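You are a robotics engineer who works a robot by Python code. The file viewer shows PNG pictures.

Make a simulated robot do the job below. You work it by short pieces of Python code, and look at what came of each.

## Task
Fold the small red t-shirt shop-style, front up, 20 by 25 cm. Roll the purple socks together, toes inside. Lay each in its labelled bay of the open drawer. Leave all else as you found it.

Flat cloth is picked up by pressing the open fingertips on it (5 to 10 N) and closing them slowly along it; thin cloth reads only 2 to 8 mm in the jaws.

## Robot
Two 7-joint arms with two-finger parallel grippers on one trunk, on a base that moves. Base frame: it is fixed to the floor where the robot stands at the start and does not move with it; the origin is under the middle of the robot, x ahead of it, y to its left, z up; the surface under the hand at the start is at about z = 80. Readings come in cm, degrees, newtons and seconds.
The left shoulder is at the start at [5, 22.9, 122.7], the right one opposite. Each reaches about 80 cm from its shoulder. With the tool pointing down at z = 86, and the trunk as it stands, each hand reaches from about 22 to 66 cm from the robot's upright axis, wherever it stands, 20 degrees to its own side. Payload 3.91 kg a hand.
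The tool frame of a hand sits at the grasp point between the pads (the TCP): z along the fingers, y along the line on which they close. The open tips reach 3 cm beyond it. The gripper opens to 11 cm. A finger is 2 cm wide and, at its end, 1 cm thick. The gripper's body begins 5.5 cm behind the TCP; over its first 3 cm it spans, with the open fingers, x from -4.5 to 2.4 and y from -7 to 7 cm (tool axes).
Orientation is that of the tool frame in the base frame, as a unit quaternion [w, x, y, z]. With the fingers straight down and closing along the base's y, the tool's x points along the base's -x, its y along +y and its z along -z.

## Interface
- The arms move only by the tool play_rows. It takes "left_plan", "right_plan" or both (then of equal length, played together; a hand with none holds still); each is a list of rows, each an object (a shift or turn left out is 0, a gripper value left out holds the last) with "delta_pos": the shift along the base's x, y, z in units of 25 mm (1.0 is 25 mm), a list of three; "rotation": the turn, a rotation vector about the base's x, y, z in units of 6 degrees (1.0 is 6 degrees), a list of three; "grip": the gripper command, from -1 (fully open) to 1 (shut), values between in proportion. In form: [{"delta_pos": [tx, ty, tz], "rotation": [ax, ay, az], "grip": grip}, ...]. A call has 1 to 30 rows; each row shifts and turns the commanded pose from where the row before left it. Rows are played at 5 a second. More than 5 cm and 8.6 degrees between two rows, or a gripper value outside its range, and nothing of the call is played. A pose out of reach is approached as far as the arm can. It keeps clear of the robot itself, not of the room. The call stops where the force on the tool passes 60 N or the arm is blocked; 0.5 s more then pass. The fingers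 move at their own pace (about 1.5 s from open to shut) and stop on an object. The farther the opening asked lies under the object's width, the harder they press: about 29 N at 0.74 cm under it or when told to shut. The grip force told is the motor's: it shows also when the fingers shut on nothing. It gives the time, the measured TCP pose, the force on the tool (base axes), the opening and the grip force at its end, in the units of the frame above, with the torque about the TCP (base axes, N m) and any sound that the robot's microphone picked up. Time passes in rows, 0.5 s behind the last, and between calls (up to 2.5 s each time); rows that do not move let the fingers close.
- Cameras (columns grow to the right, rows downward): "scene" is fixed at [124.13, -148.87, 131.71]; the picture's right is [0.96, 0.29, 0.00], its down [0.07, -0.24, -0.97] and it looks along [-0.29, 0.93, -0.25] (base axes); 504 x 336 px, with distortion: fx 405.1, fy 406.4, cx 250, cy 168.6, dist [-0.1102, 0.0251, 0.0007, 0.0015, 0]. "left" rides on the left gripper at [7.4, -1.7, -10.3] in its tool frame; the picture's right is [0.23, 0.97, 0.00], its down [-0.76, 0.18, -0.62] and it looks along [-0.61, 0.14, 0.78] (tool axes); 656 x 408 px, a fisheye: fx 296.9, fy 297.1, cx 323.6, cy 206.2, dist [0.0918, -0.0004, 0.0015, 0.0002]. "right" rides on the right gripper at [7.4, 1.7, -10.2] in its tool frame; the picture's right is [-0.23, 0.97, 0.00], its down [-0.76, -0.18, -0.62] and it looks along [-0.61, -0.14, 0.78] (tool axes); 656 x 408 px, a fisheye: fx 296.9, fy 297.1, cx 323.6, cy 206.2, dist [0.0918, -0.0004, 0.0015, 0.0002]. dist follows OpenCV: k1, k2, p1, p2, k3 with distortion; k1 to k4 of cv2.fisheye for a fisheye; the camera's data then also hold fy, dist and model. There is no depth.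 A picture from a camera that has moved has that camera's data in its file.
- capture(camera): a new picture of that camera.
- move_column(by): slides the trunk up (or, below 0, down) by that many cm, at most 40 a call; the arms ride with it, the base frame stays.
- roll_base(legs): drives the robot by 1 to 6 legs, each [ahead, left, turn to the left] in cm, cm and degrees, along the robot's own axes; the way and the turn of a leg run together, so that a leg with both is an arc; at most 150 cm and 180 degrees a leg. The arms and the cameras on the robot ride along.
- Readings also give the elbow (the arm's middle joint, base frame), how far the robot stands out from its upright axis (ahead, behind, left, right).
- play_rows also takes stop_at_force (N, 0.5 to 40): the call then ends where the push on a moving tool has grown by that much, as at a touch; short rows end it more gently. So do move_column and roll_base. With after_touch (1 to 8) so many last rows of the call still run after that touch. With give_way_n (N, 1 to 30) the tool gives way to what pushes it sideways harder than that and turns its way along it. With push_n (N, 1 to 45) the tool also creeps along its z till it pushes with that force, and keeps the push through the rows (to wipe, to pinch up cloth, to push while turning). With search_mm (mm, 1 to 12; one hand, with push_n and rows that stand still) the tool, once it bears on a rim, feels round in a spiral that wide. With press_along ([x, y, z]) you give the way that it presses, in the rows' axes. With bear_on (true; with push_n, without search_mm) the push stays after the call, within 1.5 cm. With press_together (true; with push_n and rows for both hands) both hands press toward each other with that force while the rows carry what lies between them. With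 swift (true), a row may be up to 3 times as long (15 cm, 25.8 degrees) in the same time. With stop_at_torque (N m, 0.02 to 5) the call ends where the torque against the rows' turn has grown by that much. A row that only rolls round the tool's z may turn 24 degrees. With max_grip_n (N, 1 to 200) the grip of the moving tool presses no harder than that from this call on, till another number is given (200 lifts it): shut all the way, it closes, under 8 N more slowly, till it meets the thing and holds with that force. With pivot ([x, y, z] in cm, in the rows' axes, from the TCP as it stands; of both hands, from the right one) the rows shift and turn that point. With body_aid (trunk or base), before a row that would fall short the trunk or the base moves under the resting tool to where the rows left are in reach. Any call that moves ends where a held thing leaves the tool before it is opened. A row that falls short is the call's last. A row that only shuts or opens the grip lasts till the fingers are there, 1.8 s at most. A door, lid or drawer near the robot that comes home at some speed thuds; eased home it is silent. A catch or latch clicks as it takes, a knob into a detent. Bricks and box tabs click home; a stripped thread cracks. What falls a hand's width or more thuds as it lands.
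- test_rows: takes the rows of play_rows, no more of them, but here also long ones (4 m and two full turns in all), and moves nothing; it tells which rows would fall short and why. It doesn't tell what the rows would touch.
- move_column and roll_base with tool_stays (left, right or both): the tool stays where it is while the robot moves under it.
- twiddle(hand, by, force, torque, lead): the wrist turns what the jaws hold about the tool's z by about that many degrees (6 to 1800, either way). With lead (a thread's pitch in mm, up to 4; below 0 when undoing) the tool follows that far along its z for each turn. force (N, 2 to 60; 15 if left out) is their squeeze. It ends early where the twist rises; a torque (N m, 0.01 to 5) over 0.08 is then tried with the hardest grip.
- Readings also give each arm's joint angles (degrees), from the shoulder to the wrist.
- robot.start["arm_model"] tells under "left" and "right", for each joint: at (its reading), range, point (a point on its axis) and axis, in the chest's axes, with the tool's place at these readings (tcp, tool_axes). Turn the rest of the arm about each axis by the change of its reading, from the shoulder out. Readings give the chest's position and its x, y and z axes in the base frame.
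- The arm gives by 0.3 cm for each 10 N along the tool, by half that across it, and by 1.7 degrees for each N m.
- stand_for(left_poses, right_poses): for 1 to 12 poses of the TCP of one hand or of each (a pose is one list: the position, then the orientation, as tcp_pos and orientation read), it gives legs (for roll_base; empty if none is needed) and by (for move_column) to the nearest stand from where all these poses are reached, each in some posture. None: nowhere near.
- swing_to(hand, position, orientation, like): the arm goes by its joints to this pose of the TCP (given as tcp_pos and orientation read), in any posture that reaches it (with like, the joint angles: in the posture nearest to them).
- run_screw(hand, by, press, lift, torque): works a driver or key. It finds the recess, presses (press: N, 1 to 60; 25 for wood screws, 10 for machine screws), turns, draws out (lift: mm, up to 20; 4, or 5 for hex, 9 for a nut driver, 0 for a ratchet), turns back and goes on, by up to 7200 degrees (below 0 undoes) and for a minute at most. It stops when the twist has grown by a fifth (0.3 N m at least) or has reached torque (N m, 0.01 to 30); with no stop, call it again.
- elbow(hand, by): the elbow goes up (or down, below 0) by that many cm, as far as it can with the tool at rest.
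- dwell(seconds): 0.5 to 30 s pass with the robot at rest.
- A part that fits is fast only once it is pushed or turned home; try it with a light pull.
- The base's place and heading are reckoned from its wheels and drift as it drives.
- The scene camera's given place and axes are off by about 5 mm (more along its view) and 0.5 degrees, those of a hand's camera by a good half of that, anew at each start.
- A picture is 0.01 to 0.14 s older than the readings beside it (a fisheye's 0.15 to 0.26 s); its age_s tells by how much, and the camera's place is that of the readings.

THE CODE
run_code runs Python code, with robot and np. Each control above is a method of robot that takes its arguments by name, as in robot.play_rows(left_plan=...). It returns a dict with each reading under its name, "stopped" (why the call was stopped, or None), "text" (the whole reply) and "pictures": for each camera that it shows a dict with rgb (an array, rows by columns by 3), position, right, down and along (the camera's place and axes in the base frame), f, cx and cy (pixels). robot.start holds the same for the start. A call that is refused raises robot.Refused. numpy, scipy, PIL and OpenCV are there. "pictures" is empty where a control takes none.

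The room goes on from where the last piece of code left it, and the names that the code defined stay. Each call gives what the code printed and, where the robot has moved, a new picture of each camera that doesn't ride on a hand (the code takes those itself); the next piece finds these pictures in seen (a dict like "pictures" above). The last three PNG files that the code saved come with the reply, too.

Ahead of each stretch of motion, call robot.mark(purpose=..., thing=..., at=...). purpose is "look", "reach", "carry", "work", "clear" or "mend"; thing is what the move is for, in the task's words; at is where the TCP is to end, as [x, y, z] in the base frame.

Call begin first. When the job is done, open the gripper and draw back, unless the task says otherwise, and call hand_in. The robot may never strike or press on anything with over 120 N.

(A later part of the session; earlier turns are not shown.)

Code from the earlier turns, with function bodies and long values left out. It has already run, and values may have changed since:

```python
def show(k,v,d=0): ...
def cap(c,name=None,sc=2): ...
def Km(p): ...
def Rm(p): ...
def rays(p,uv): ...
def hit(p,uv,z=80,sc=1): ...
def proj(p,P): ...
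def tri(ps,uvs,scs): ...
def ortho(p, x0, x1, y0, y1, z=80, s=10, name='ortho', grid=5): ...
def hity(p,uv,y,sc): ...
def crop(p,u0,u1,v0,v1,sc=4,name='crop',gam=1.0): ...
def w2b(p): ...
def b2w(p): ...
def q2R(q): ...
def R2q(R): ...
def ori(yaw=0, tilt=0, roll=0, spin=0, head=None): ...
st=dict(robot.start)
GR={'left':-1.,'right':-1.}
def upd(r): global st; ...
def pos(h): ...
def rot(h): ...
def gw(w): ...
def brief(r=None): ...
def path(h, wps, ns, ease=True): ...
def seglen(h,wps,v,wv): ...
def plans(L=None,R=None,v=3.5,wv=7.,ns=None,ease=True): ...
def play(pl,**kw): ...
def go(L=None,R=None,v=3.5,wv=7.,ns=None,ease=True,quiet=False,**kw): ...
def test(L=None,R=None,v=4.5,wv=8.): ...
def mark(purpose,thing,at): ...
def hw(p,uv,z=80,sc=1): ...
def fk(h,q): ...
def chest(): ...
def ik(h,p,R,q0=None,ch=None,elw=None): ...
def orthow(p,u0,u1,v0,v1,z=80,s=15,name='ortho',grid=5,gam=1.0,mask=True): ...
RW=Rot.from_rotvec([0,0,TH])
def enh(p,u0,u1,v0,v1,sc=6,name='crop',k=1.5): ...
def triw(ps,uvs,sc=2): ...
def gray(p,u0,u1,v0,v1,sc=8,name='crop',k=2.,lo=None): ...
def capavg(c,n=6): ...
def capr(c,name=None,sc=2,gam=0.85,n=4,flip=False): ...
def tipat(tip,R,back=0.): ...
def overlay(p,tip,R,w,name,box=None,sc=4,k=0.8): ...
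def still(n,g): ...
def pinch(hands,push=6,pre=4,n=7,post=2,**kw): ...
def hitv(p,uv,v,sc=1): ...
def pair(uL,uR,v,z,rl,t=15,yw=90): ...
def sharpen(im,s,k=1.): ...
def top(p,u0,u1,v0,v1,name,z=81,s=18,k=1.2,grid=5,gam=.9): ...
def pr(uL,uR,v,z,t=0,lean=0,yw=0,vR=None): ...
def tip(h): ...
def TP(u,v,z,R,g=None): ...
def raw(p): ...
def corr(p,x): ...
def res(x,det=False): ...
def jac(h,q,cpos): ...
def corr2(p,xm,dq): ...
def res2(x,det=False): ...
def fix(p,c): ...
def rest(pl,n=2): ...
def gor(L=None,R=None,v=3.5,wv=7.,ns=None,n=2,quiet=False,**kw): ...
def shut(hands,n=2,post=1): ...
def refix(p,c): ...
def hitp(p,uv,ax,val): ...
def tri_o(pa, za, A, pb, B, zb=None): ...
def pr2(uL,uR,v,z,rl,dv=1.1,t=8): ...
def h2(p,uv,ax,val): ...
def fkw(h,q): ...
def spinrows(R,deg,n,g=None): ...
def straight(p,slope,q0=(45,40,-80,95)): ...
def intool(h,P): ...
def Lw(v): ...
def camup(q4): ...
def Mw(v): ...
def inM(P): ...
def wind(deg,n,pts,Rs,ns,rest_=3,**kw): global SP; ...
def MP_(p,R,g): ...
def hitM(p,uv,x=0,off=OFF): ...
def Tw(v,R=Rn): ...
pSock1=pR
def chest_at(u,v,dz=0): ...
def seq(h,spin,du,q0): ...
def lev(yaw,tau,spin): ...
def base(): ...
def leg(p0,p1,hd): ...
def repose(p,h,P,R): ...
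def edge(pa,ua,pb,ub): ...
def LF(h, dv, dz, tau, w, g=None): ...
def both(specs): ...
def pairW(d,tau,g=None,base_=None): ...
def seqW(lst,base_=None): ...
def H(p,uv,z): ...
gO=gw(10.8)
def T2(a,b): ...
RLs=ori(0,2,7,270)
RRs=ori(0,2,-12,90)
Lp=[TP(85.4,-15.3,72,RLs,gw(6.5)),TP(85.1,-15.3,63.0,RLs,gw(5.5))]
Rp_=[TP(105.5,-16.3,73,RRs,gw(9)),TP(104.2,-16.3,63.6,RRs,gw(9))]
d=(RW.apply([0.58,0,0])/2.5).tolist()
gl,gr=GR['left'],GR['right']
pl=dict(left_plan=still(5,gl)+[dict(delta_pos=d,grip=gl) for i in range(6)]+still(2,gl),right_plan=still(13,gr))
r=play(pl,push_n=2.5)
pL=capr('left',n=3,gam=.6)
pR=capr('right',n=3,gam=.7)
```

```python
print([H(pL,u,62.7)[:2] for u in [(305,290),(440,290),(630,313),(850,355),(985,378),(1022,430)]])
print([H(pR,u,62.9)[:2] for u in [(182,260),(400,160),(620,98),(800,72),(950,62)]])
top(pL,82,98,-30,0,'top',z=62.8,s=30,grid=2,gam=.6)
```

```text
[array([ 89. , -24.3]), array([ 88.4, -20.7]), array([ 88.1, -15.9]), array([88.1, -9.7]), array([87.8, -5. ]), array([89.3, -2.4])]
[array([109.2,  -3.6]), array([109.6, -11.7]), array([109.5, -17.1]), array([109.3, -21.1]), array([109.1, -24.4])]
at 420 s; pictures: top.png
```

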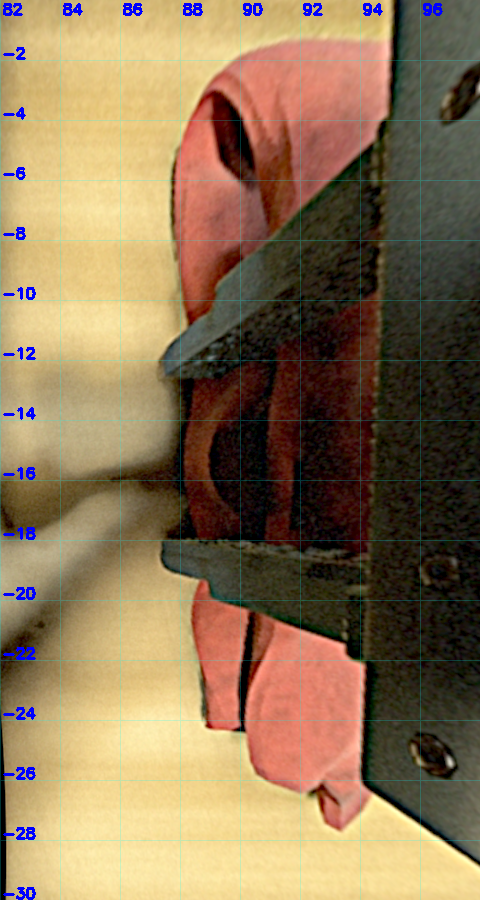

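```python
tl2,tr2=tip('left'),tip('right')
mark('work','red t-shirt, square the left edge',[90.4,-13.8,65.3])
go(L=[TP(90.0,-13.7,62.4,RLs,gw(8.4))],ns=[5],ease=False,quiet=True,stop_at_force=8)
Lp=[TP(88.6,-13.7,62.8,RLs),TP(87.5,-14,70,RLs),TP(88,-15,85,lev(0,12,270),gO)]
Rp_=[TP(104.4,-16.3,62.6,RRs),TP(104.2,-16.3,70,RRs),TP(110,-16,84.5,lev(0,12,90),gO)]
r=test(L=Lp,R=Rp_)
if 'every row' in r['text']:
    mark('clear','red t-shirt',[99,-16,88])
    gor(L=Lp,R=Rp_,ns=[3,4,6],n=2)
    pR=capr('right',n=6,gam=.9);pL=capr('left',n=6,gam=.9)
    top(pL,78,118,-37,4,'top',z=63.0,s=24,grid=2)
```

```text
every row is in reach
left [ 87.99 -15.61  87.88] z-axis [-0.    0.2  -0.98] F [0.1, -0.3, -0.6] w 10.83 gf 0.1 q [ 48  27 -68 101  43 -92 -25] el [ 61.4  -33.19 104.31]
right [110.06 -16.53  87.34] z-axis [ 0.01  0.21 -0.98] F [0.7, 0.1, 0.1] w 10.68 gf 0.0 q [ 42  31 -61 104  41 -92 -33] el [134.26 -37.93 103.1 ]
t 425.1 base [ 96.28 -60.96] -1.9 chest z 122.74
  > left joints allow a turn about the tool's z of: [160.0, -210.0]
  > right joints allow a turn about the tool's z of: [200.0, -160.0]
at 425 s; pictures: scene, right.png, left.png, top.png
```

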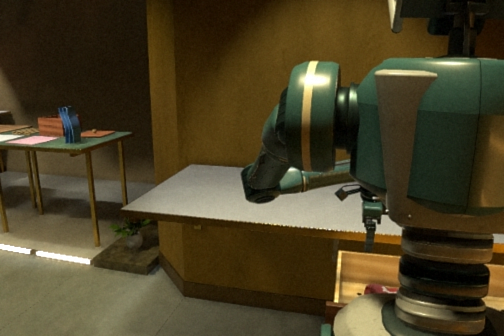

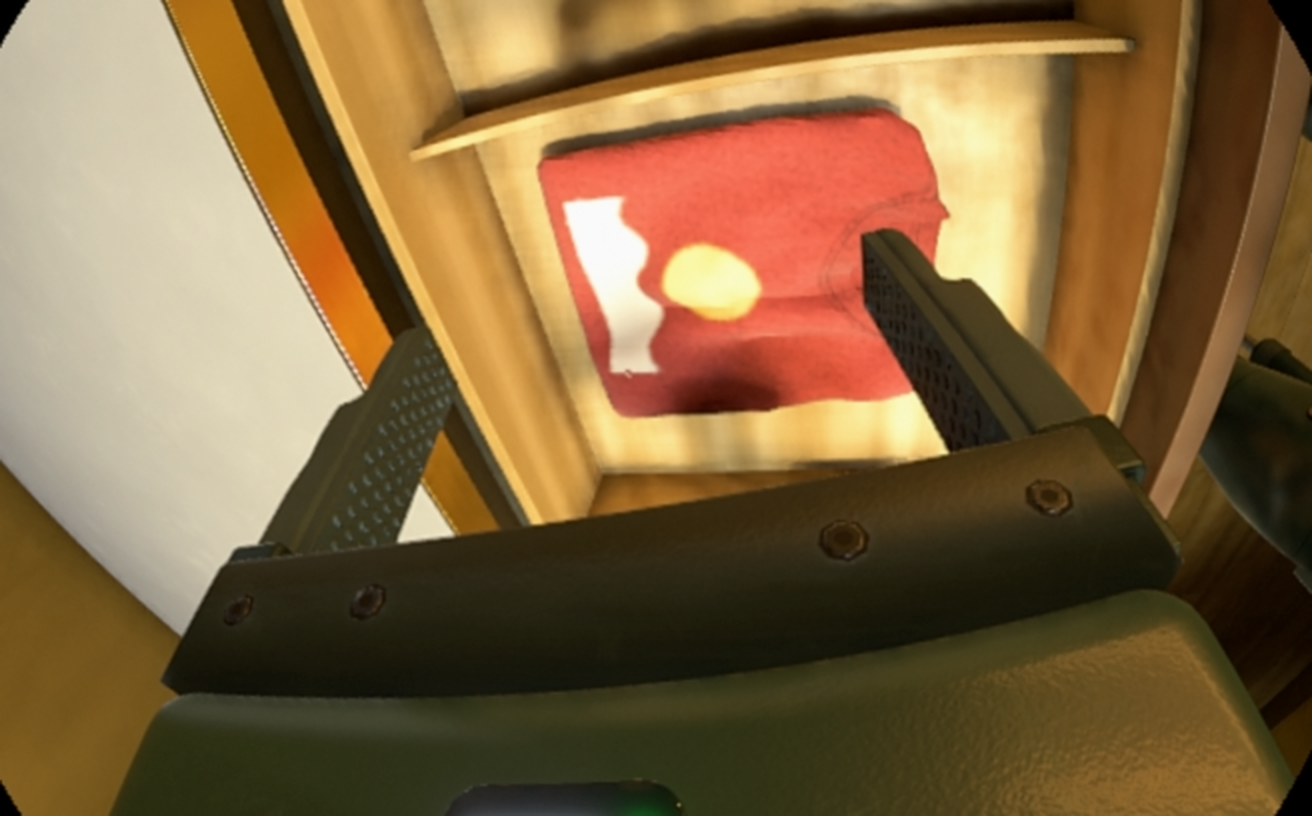

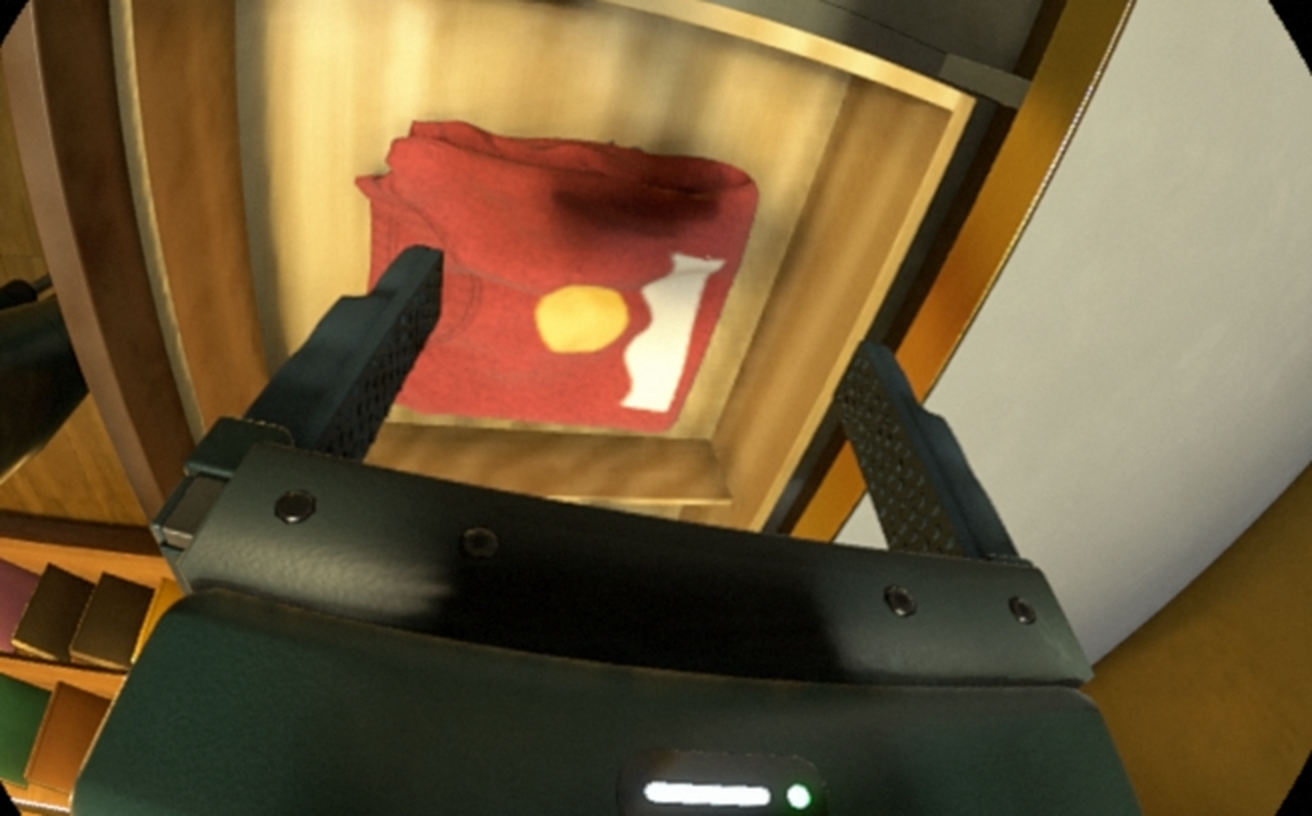

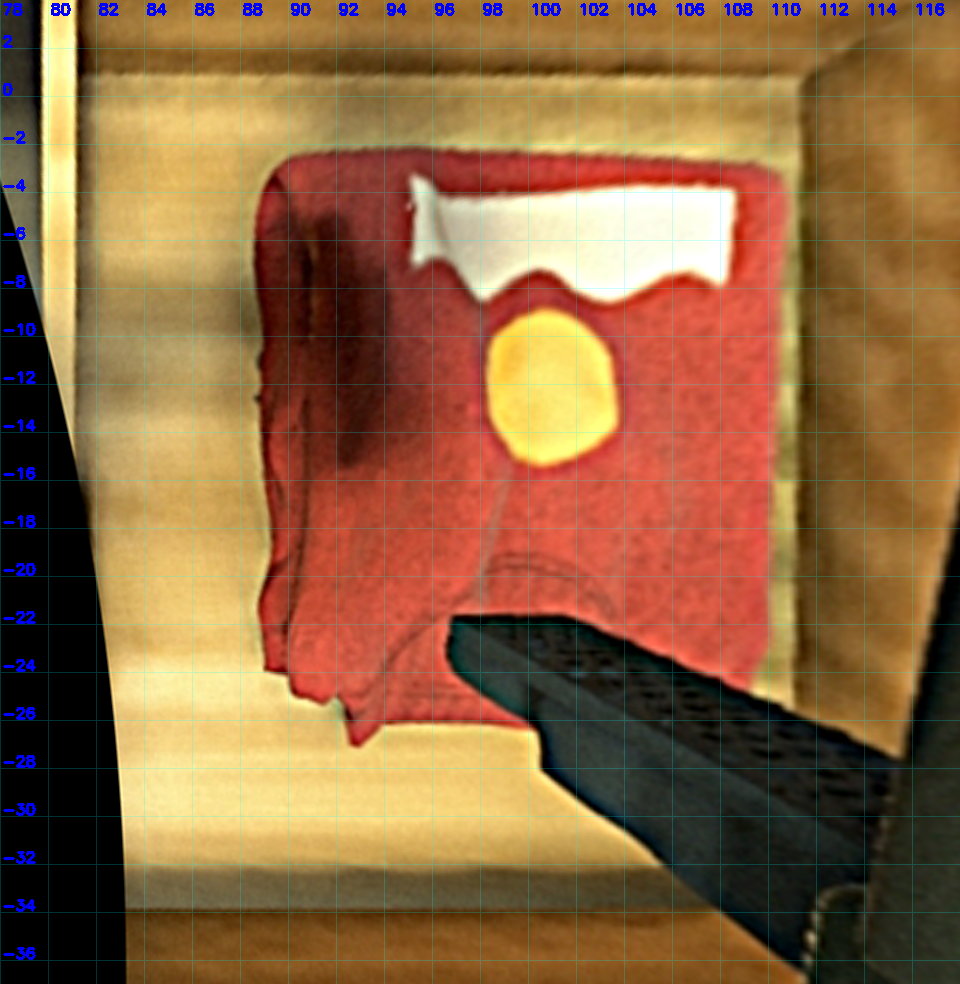

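```python
pR=capavg('right',8);pL=capavg('left',8)
print('print corners',T2((564,202),(668,411)),T2((611,372),(724,261)),T2((622,198),(622,405)),T2((658,372),(672,254)),T2((627,375),(706,256)),sep='\n')
print('sun',T2((712,282),(581,319)))
for z in (63,):
    print(z,'left edge',[H(pL,u,z)[:2] for u in [(752,178),(700,157),(600,143),(500,135),(455,121),(413,121)]],'right edge',[H(pR,u,z)[:2] for u in [(541,163),(650,136),(760,119),(880,108)]])
    print('   len',H(pL,(745,235),z)[:2],H(pL,(355,180),z)[:2],H(pR,(574,292),z)[:2],H(pR,(950,214),z)[:2])
enh(pR,255,485,40,220,sc=5,name='crop',k=1.5)
pS=capavg('scene',12);enh(pS,340,420,265,315,sc=12,name='crop2',k=.8)
```

```text
print corners
(array([107.21,  -5.1 ,  64.37]), [array([-10.,   3.]), array([-8., -3.])])
(array([94.48, -4.6 , 64.43]), [array([-8.,  2.]), array([-8., -3.])])
(array([106.85,  -8.81,  64.48]), [array([-10.,   2.]), array([-8., -3.])])
(array([94.43, -8.22, 64.74]), [array([-7.,  1.]), array([-8., -3.])])
(array([94.28, -5.9 , 64.61]), [array([-7.,  1.]), array([-7., -3.])])
sun (array([100.37, -12.9 ,  63.77]), [array([-9.,  1.]), array([-9., -2.])])
63 left edge [array([89.2, -3.3]), array([88.6, -7. ]), array([ 88.9, -13.2]), array([ 89.3, -19. ]), array([ 88.8, -21.5]), array([ 89.1, -23.9])] right edge [array([109.6,  -4.5]), array([109.8, -11.6]), array([109.7, -17.9]), array([109.5, -24.3])]
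   len [93.1 -2.4] [ 92.8 -27. ] [100.5  -3.8] [103. -28.]
at 425 s; pictures: crop.png, crop2.png
```

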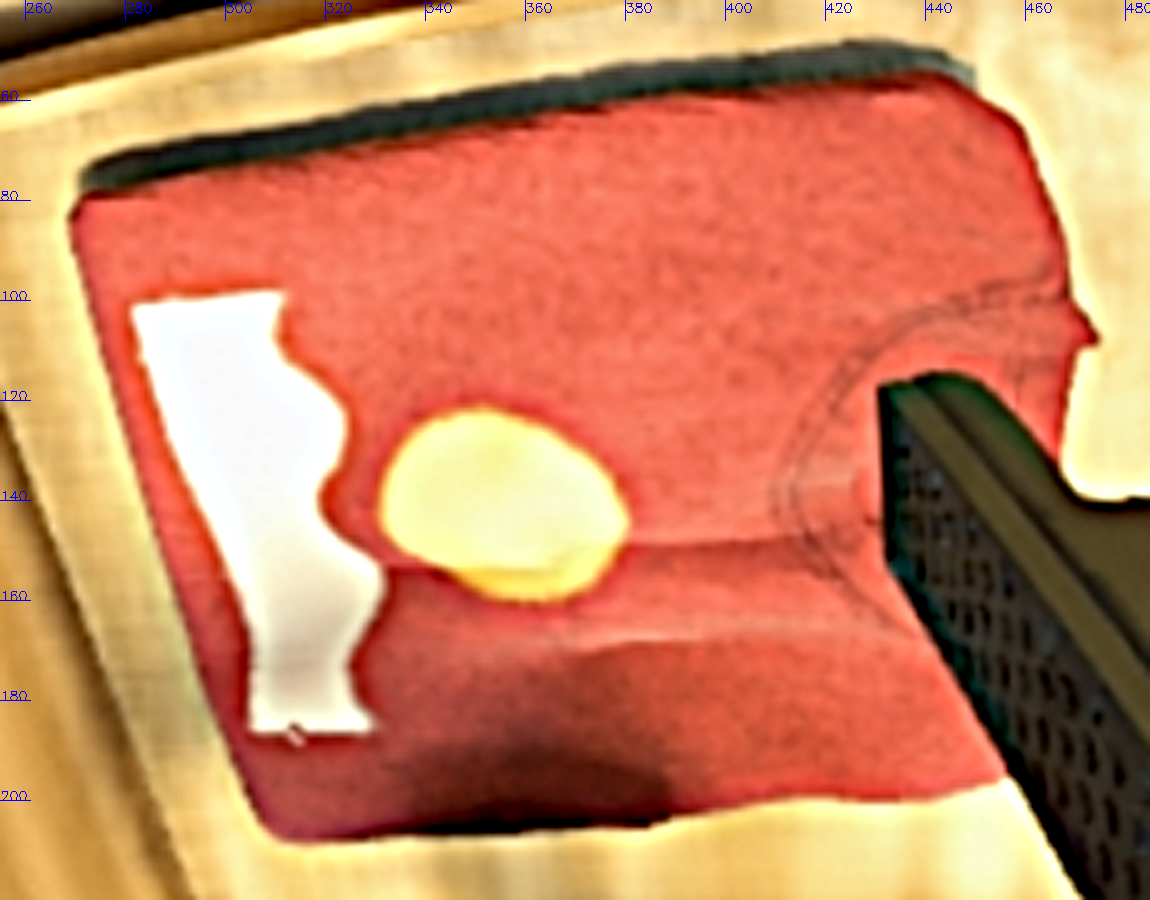

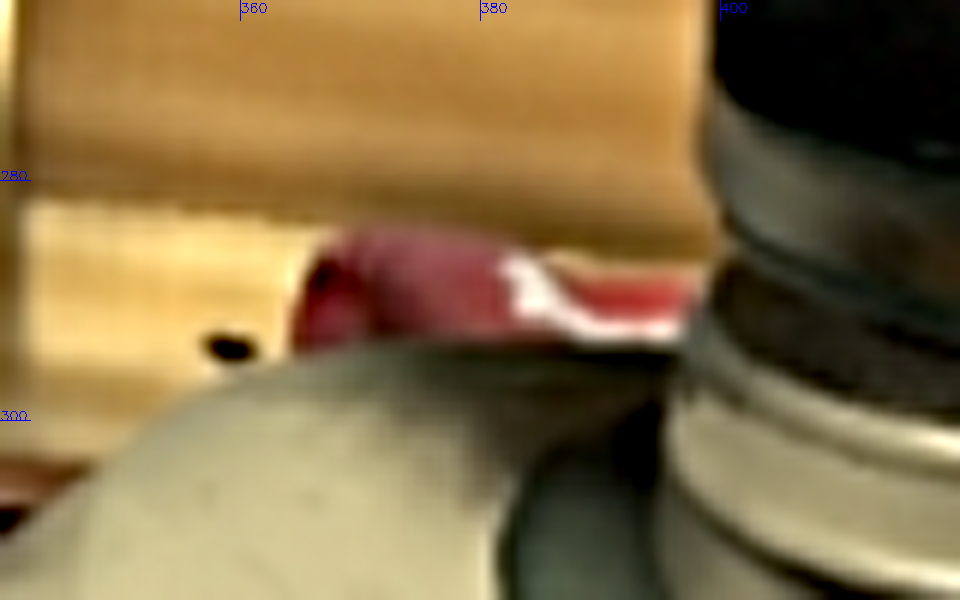

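```python
Lp=[TP(85,-18,92,lev(0,22,275),gO)]
Rp_=[TP(127,-22,85,ori(0,33,0,10),gO)]
r=test(L=Lp,R=Rp_)
if 'every row' in r['text']:
    mark('clear','purple socks and red t-shirt',Rp_[-1][0])
    gor(L=Lp,R=Rp_,v=3,wv=7,n=2)
    pR=capr('right',n=8,gam=.8);pL=capr('left',n=3,gam=.9)
```

```text
every row is in reach
left [ 84.99 -19.14  94.85] z-axis [ 0.01  0.38 -0.93] F [0.2, -0.2, -0.5] w 10.83 gf 0.0 q [ 47  36 -64 123  38 -98 -14] el [ 56.91 -34.97 105.79]
right [126.94 -23.67  87.46] z-axis [-0.    0.55 -0.84] F [-0.3, 1.6, 0.9] w 10.68 gf 0.0 q [ -5  63 -26 127  24 -61  40] el [146.18 -56.87 107.6 ]
t 428.2 base [ 96.28 -60.96] -1.9 chest z 122.73
  > left joints allow a turn about the tool's z of: [200.0, -200.0]
  > right joints allow a turn about the tool's z of: [180.0, -240.0]
at 428 s; pictures: scene, right.png, left.png
```

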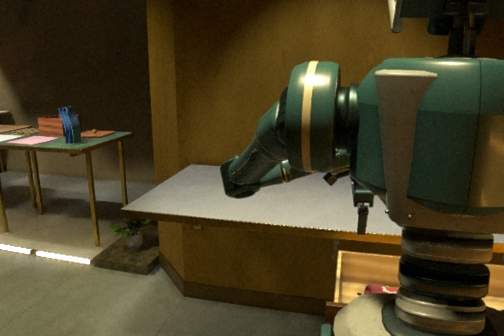

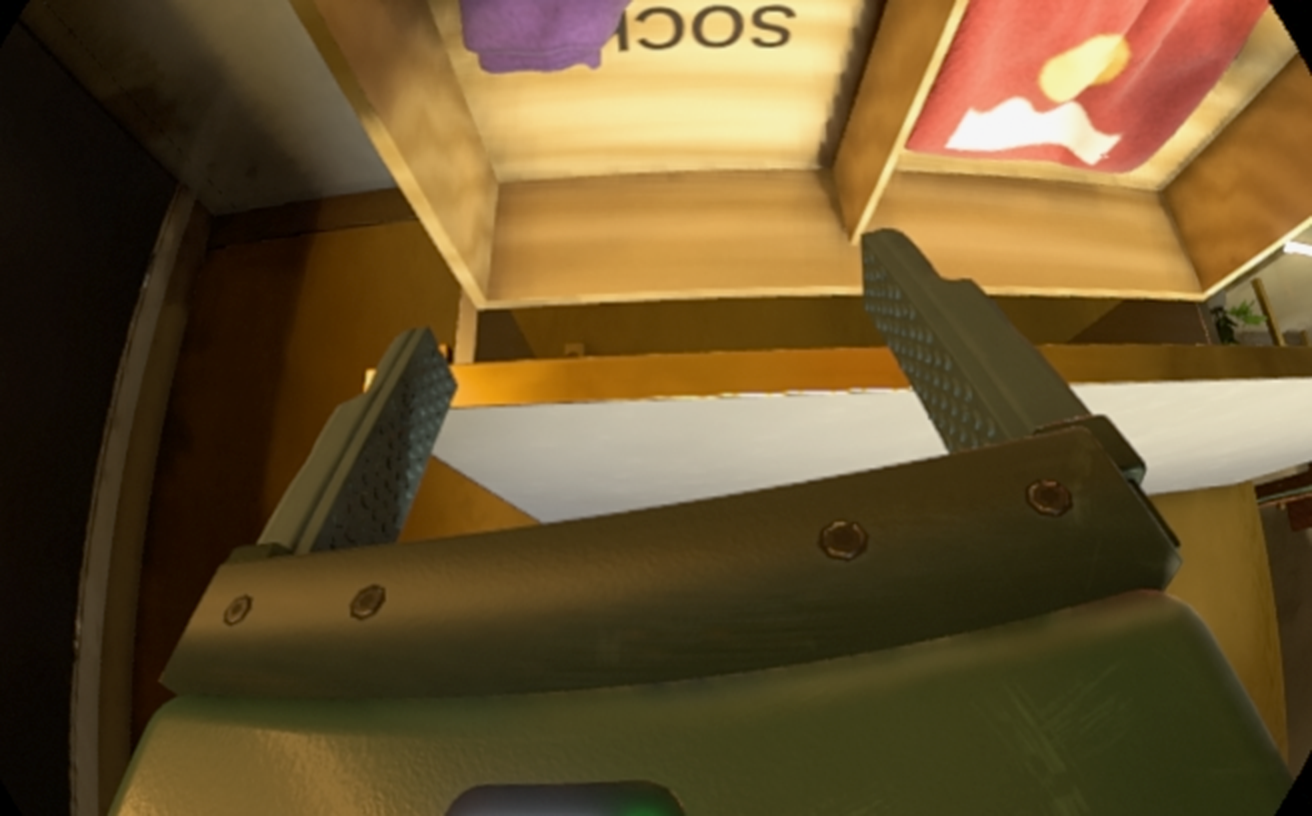

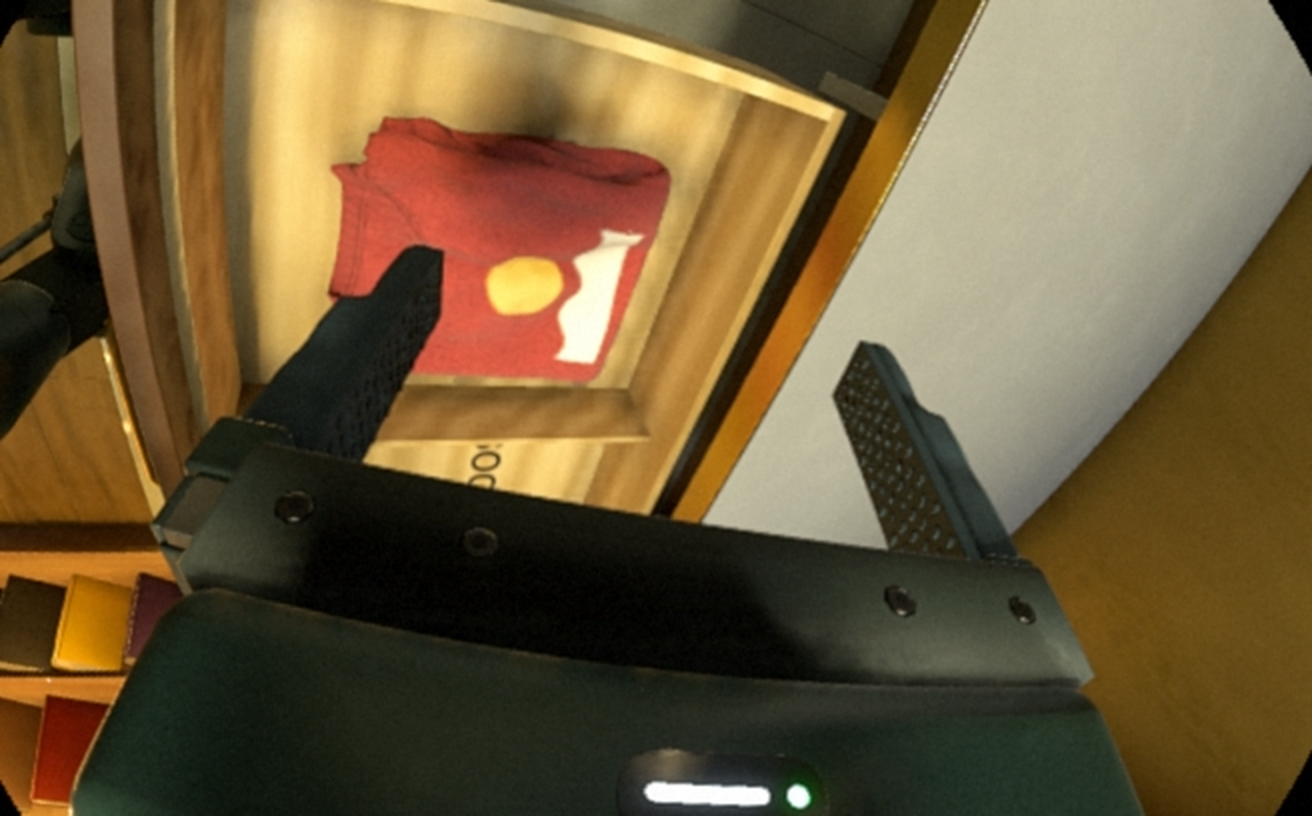

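```python
Rp_=[TP(129,-35.5,84.5,ori(0,17,0,10),gO)]
r=test(R=Rp_);print(ik('right',Rp_[0][0],Rp_[0][1]))
if 'every row' in r['text']:
    mark('look','purple socks',Rp_[-1][0])
    gor(R=Rp_,v=3,wv=6,n=2)
    pR=capr('right',n=12,gam=.8)
    c=proj(pR,w2b([131,-18,63.5]))[0].astype(int);print(c)
    p2=dict(pR);p2['rgb']=(255*(pR['rgb']/255.)**0.6).astype(np.uint8)
    enh(p2,c[0]-55,c[0]+55,max(0,c[1]-50),c[1]+50,sc=10,name='crop',k=1.5)
```

```text
every row is in reach
(array([-14.,  91., -36., 140.,  30., -53.,  60.]), 0.0, array([150.13, -55.99, 121.65]))
left [ 85.   -19.15  94.85] z-axis [ 0.01  0.38 -0.93] F [0.4, 0.0, -0.5] w 10.83 gf 0.1 q [ 47  36 -64 123  38 -98 -14] el [ 56.9  -34.95 105.7 ]
right [128.95 -36.44  87.27] z-axis [ 0.    0.29 -0.96] F [0.5, 1.5, 0.7] w 10.68 gf 0.0 q [-26  91 -24 140  29 -53  61] el [150.11 -55.98 121.51]
t 429.9 base [ 96.28 -60.96] -1.9 chest z 122.7
  > right joints allow a turn about the tool's z of: [110.0, -310.0]
[314 137]
at 430 s; pictures: scene, right.png, crop.png
```

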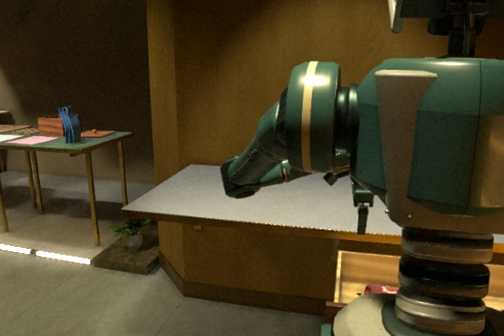

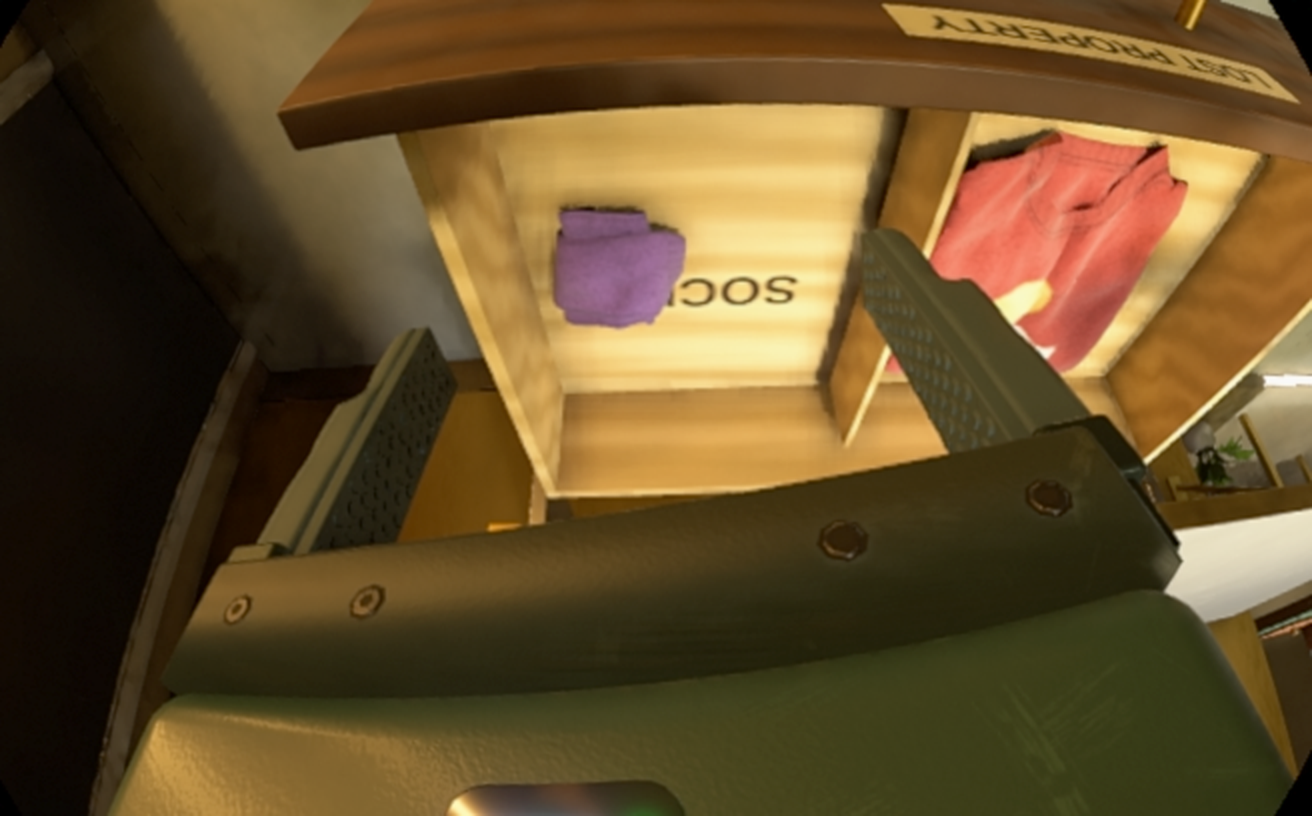

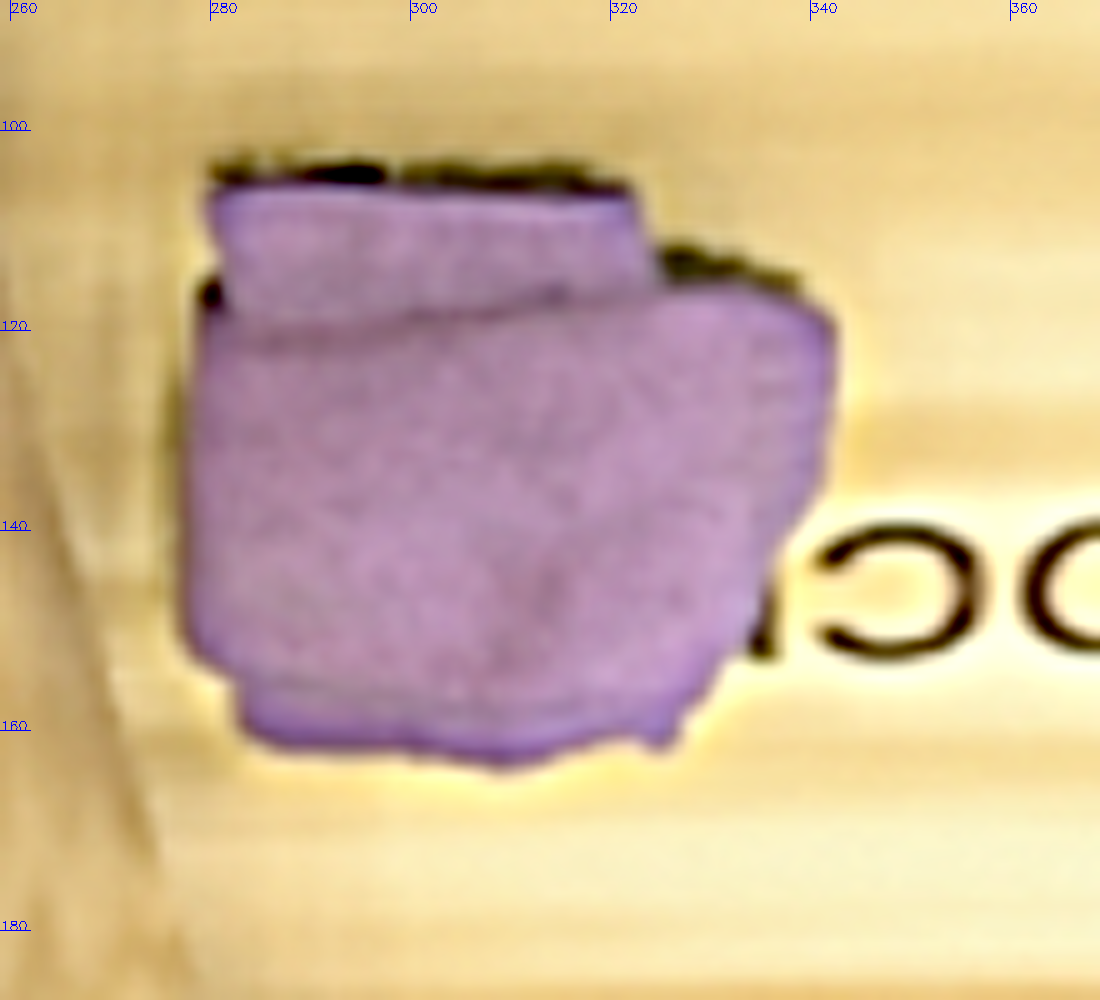

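```python
# line the earlier picture up with this one by the label on the floor
a=hw(pSock1,(1062/2,207/2),61.25)[0];b=hw(pR,(797/2,283/2),61.25)[0];print(a,b)
q=dict(pSock1);q['position']=np.array(pSock1['position'])+RW.apply(b-a)
for nm,u1,u2 in (('core right',(308,11),(279.5,107)),('core left',(373,5),(322,107)),('cuff',(412,36),(342,119)),('far right',(319,115),(284,161)),('far left',(383,122),(326,162)),('outer right',(310,34),(279,121))):
    print(nm,triw([q,pR],[u1,u2],1))
print(st['left_gripper_width'],st['right_gripper_width'],tip('left'),tip('right'))
```

```text
[117.31 -12.97  61.25] [118.32 -14.34  61.25]
core right (array([135.31, -22.87,  62.61]), [array([ 1., -1.]), array([-0.,  0.])])
core left (array([129.68, -22.27,  62.33]), [array([-0.,  0.]), array([ 0., -0.])])
cuff (array([127.1 , -19.58,  61.81]), [array([ 1., -0.]), array([-0.,  0.])])
far right (array([136.12, -13.67,  63.8 ]), [array([ 1., -1.]), array([-0.,  1.])])
far left (array([129.71, -13.11,  63.86]), [array([ 0., -0.]), array([-0.,  0.])])
outer right (array([135.61, -20.9 ,  62.94]), [array([-0.,  0.]), array([ 0., -0.])])
10.83 10.68 [ 85.02 -18.02  92.07] [128.96 -35.55  84.4 ]
at 430 s; pictures: none, as the robot has not moved
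```

Request:
hand_in()

```text
Handed in.
```

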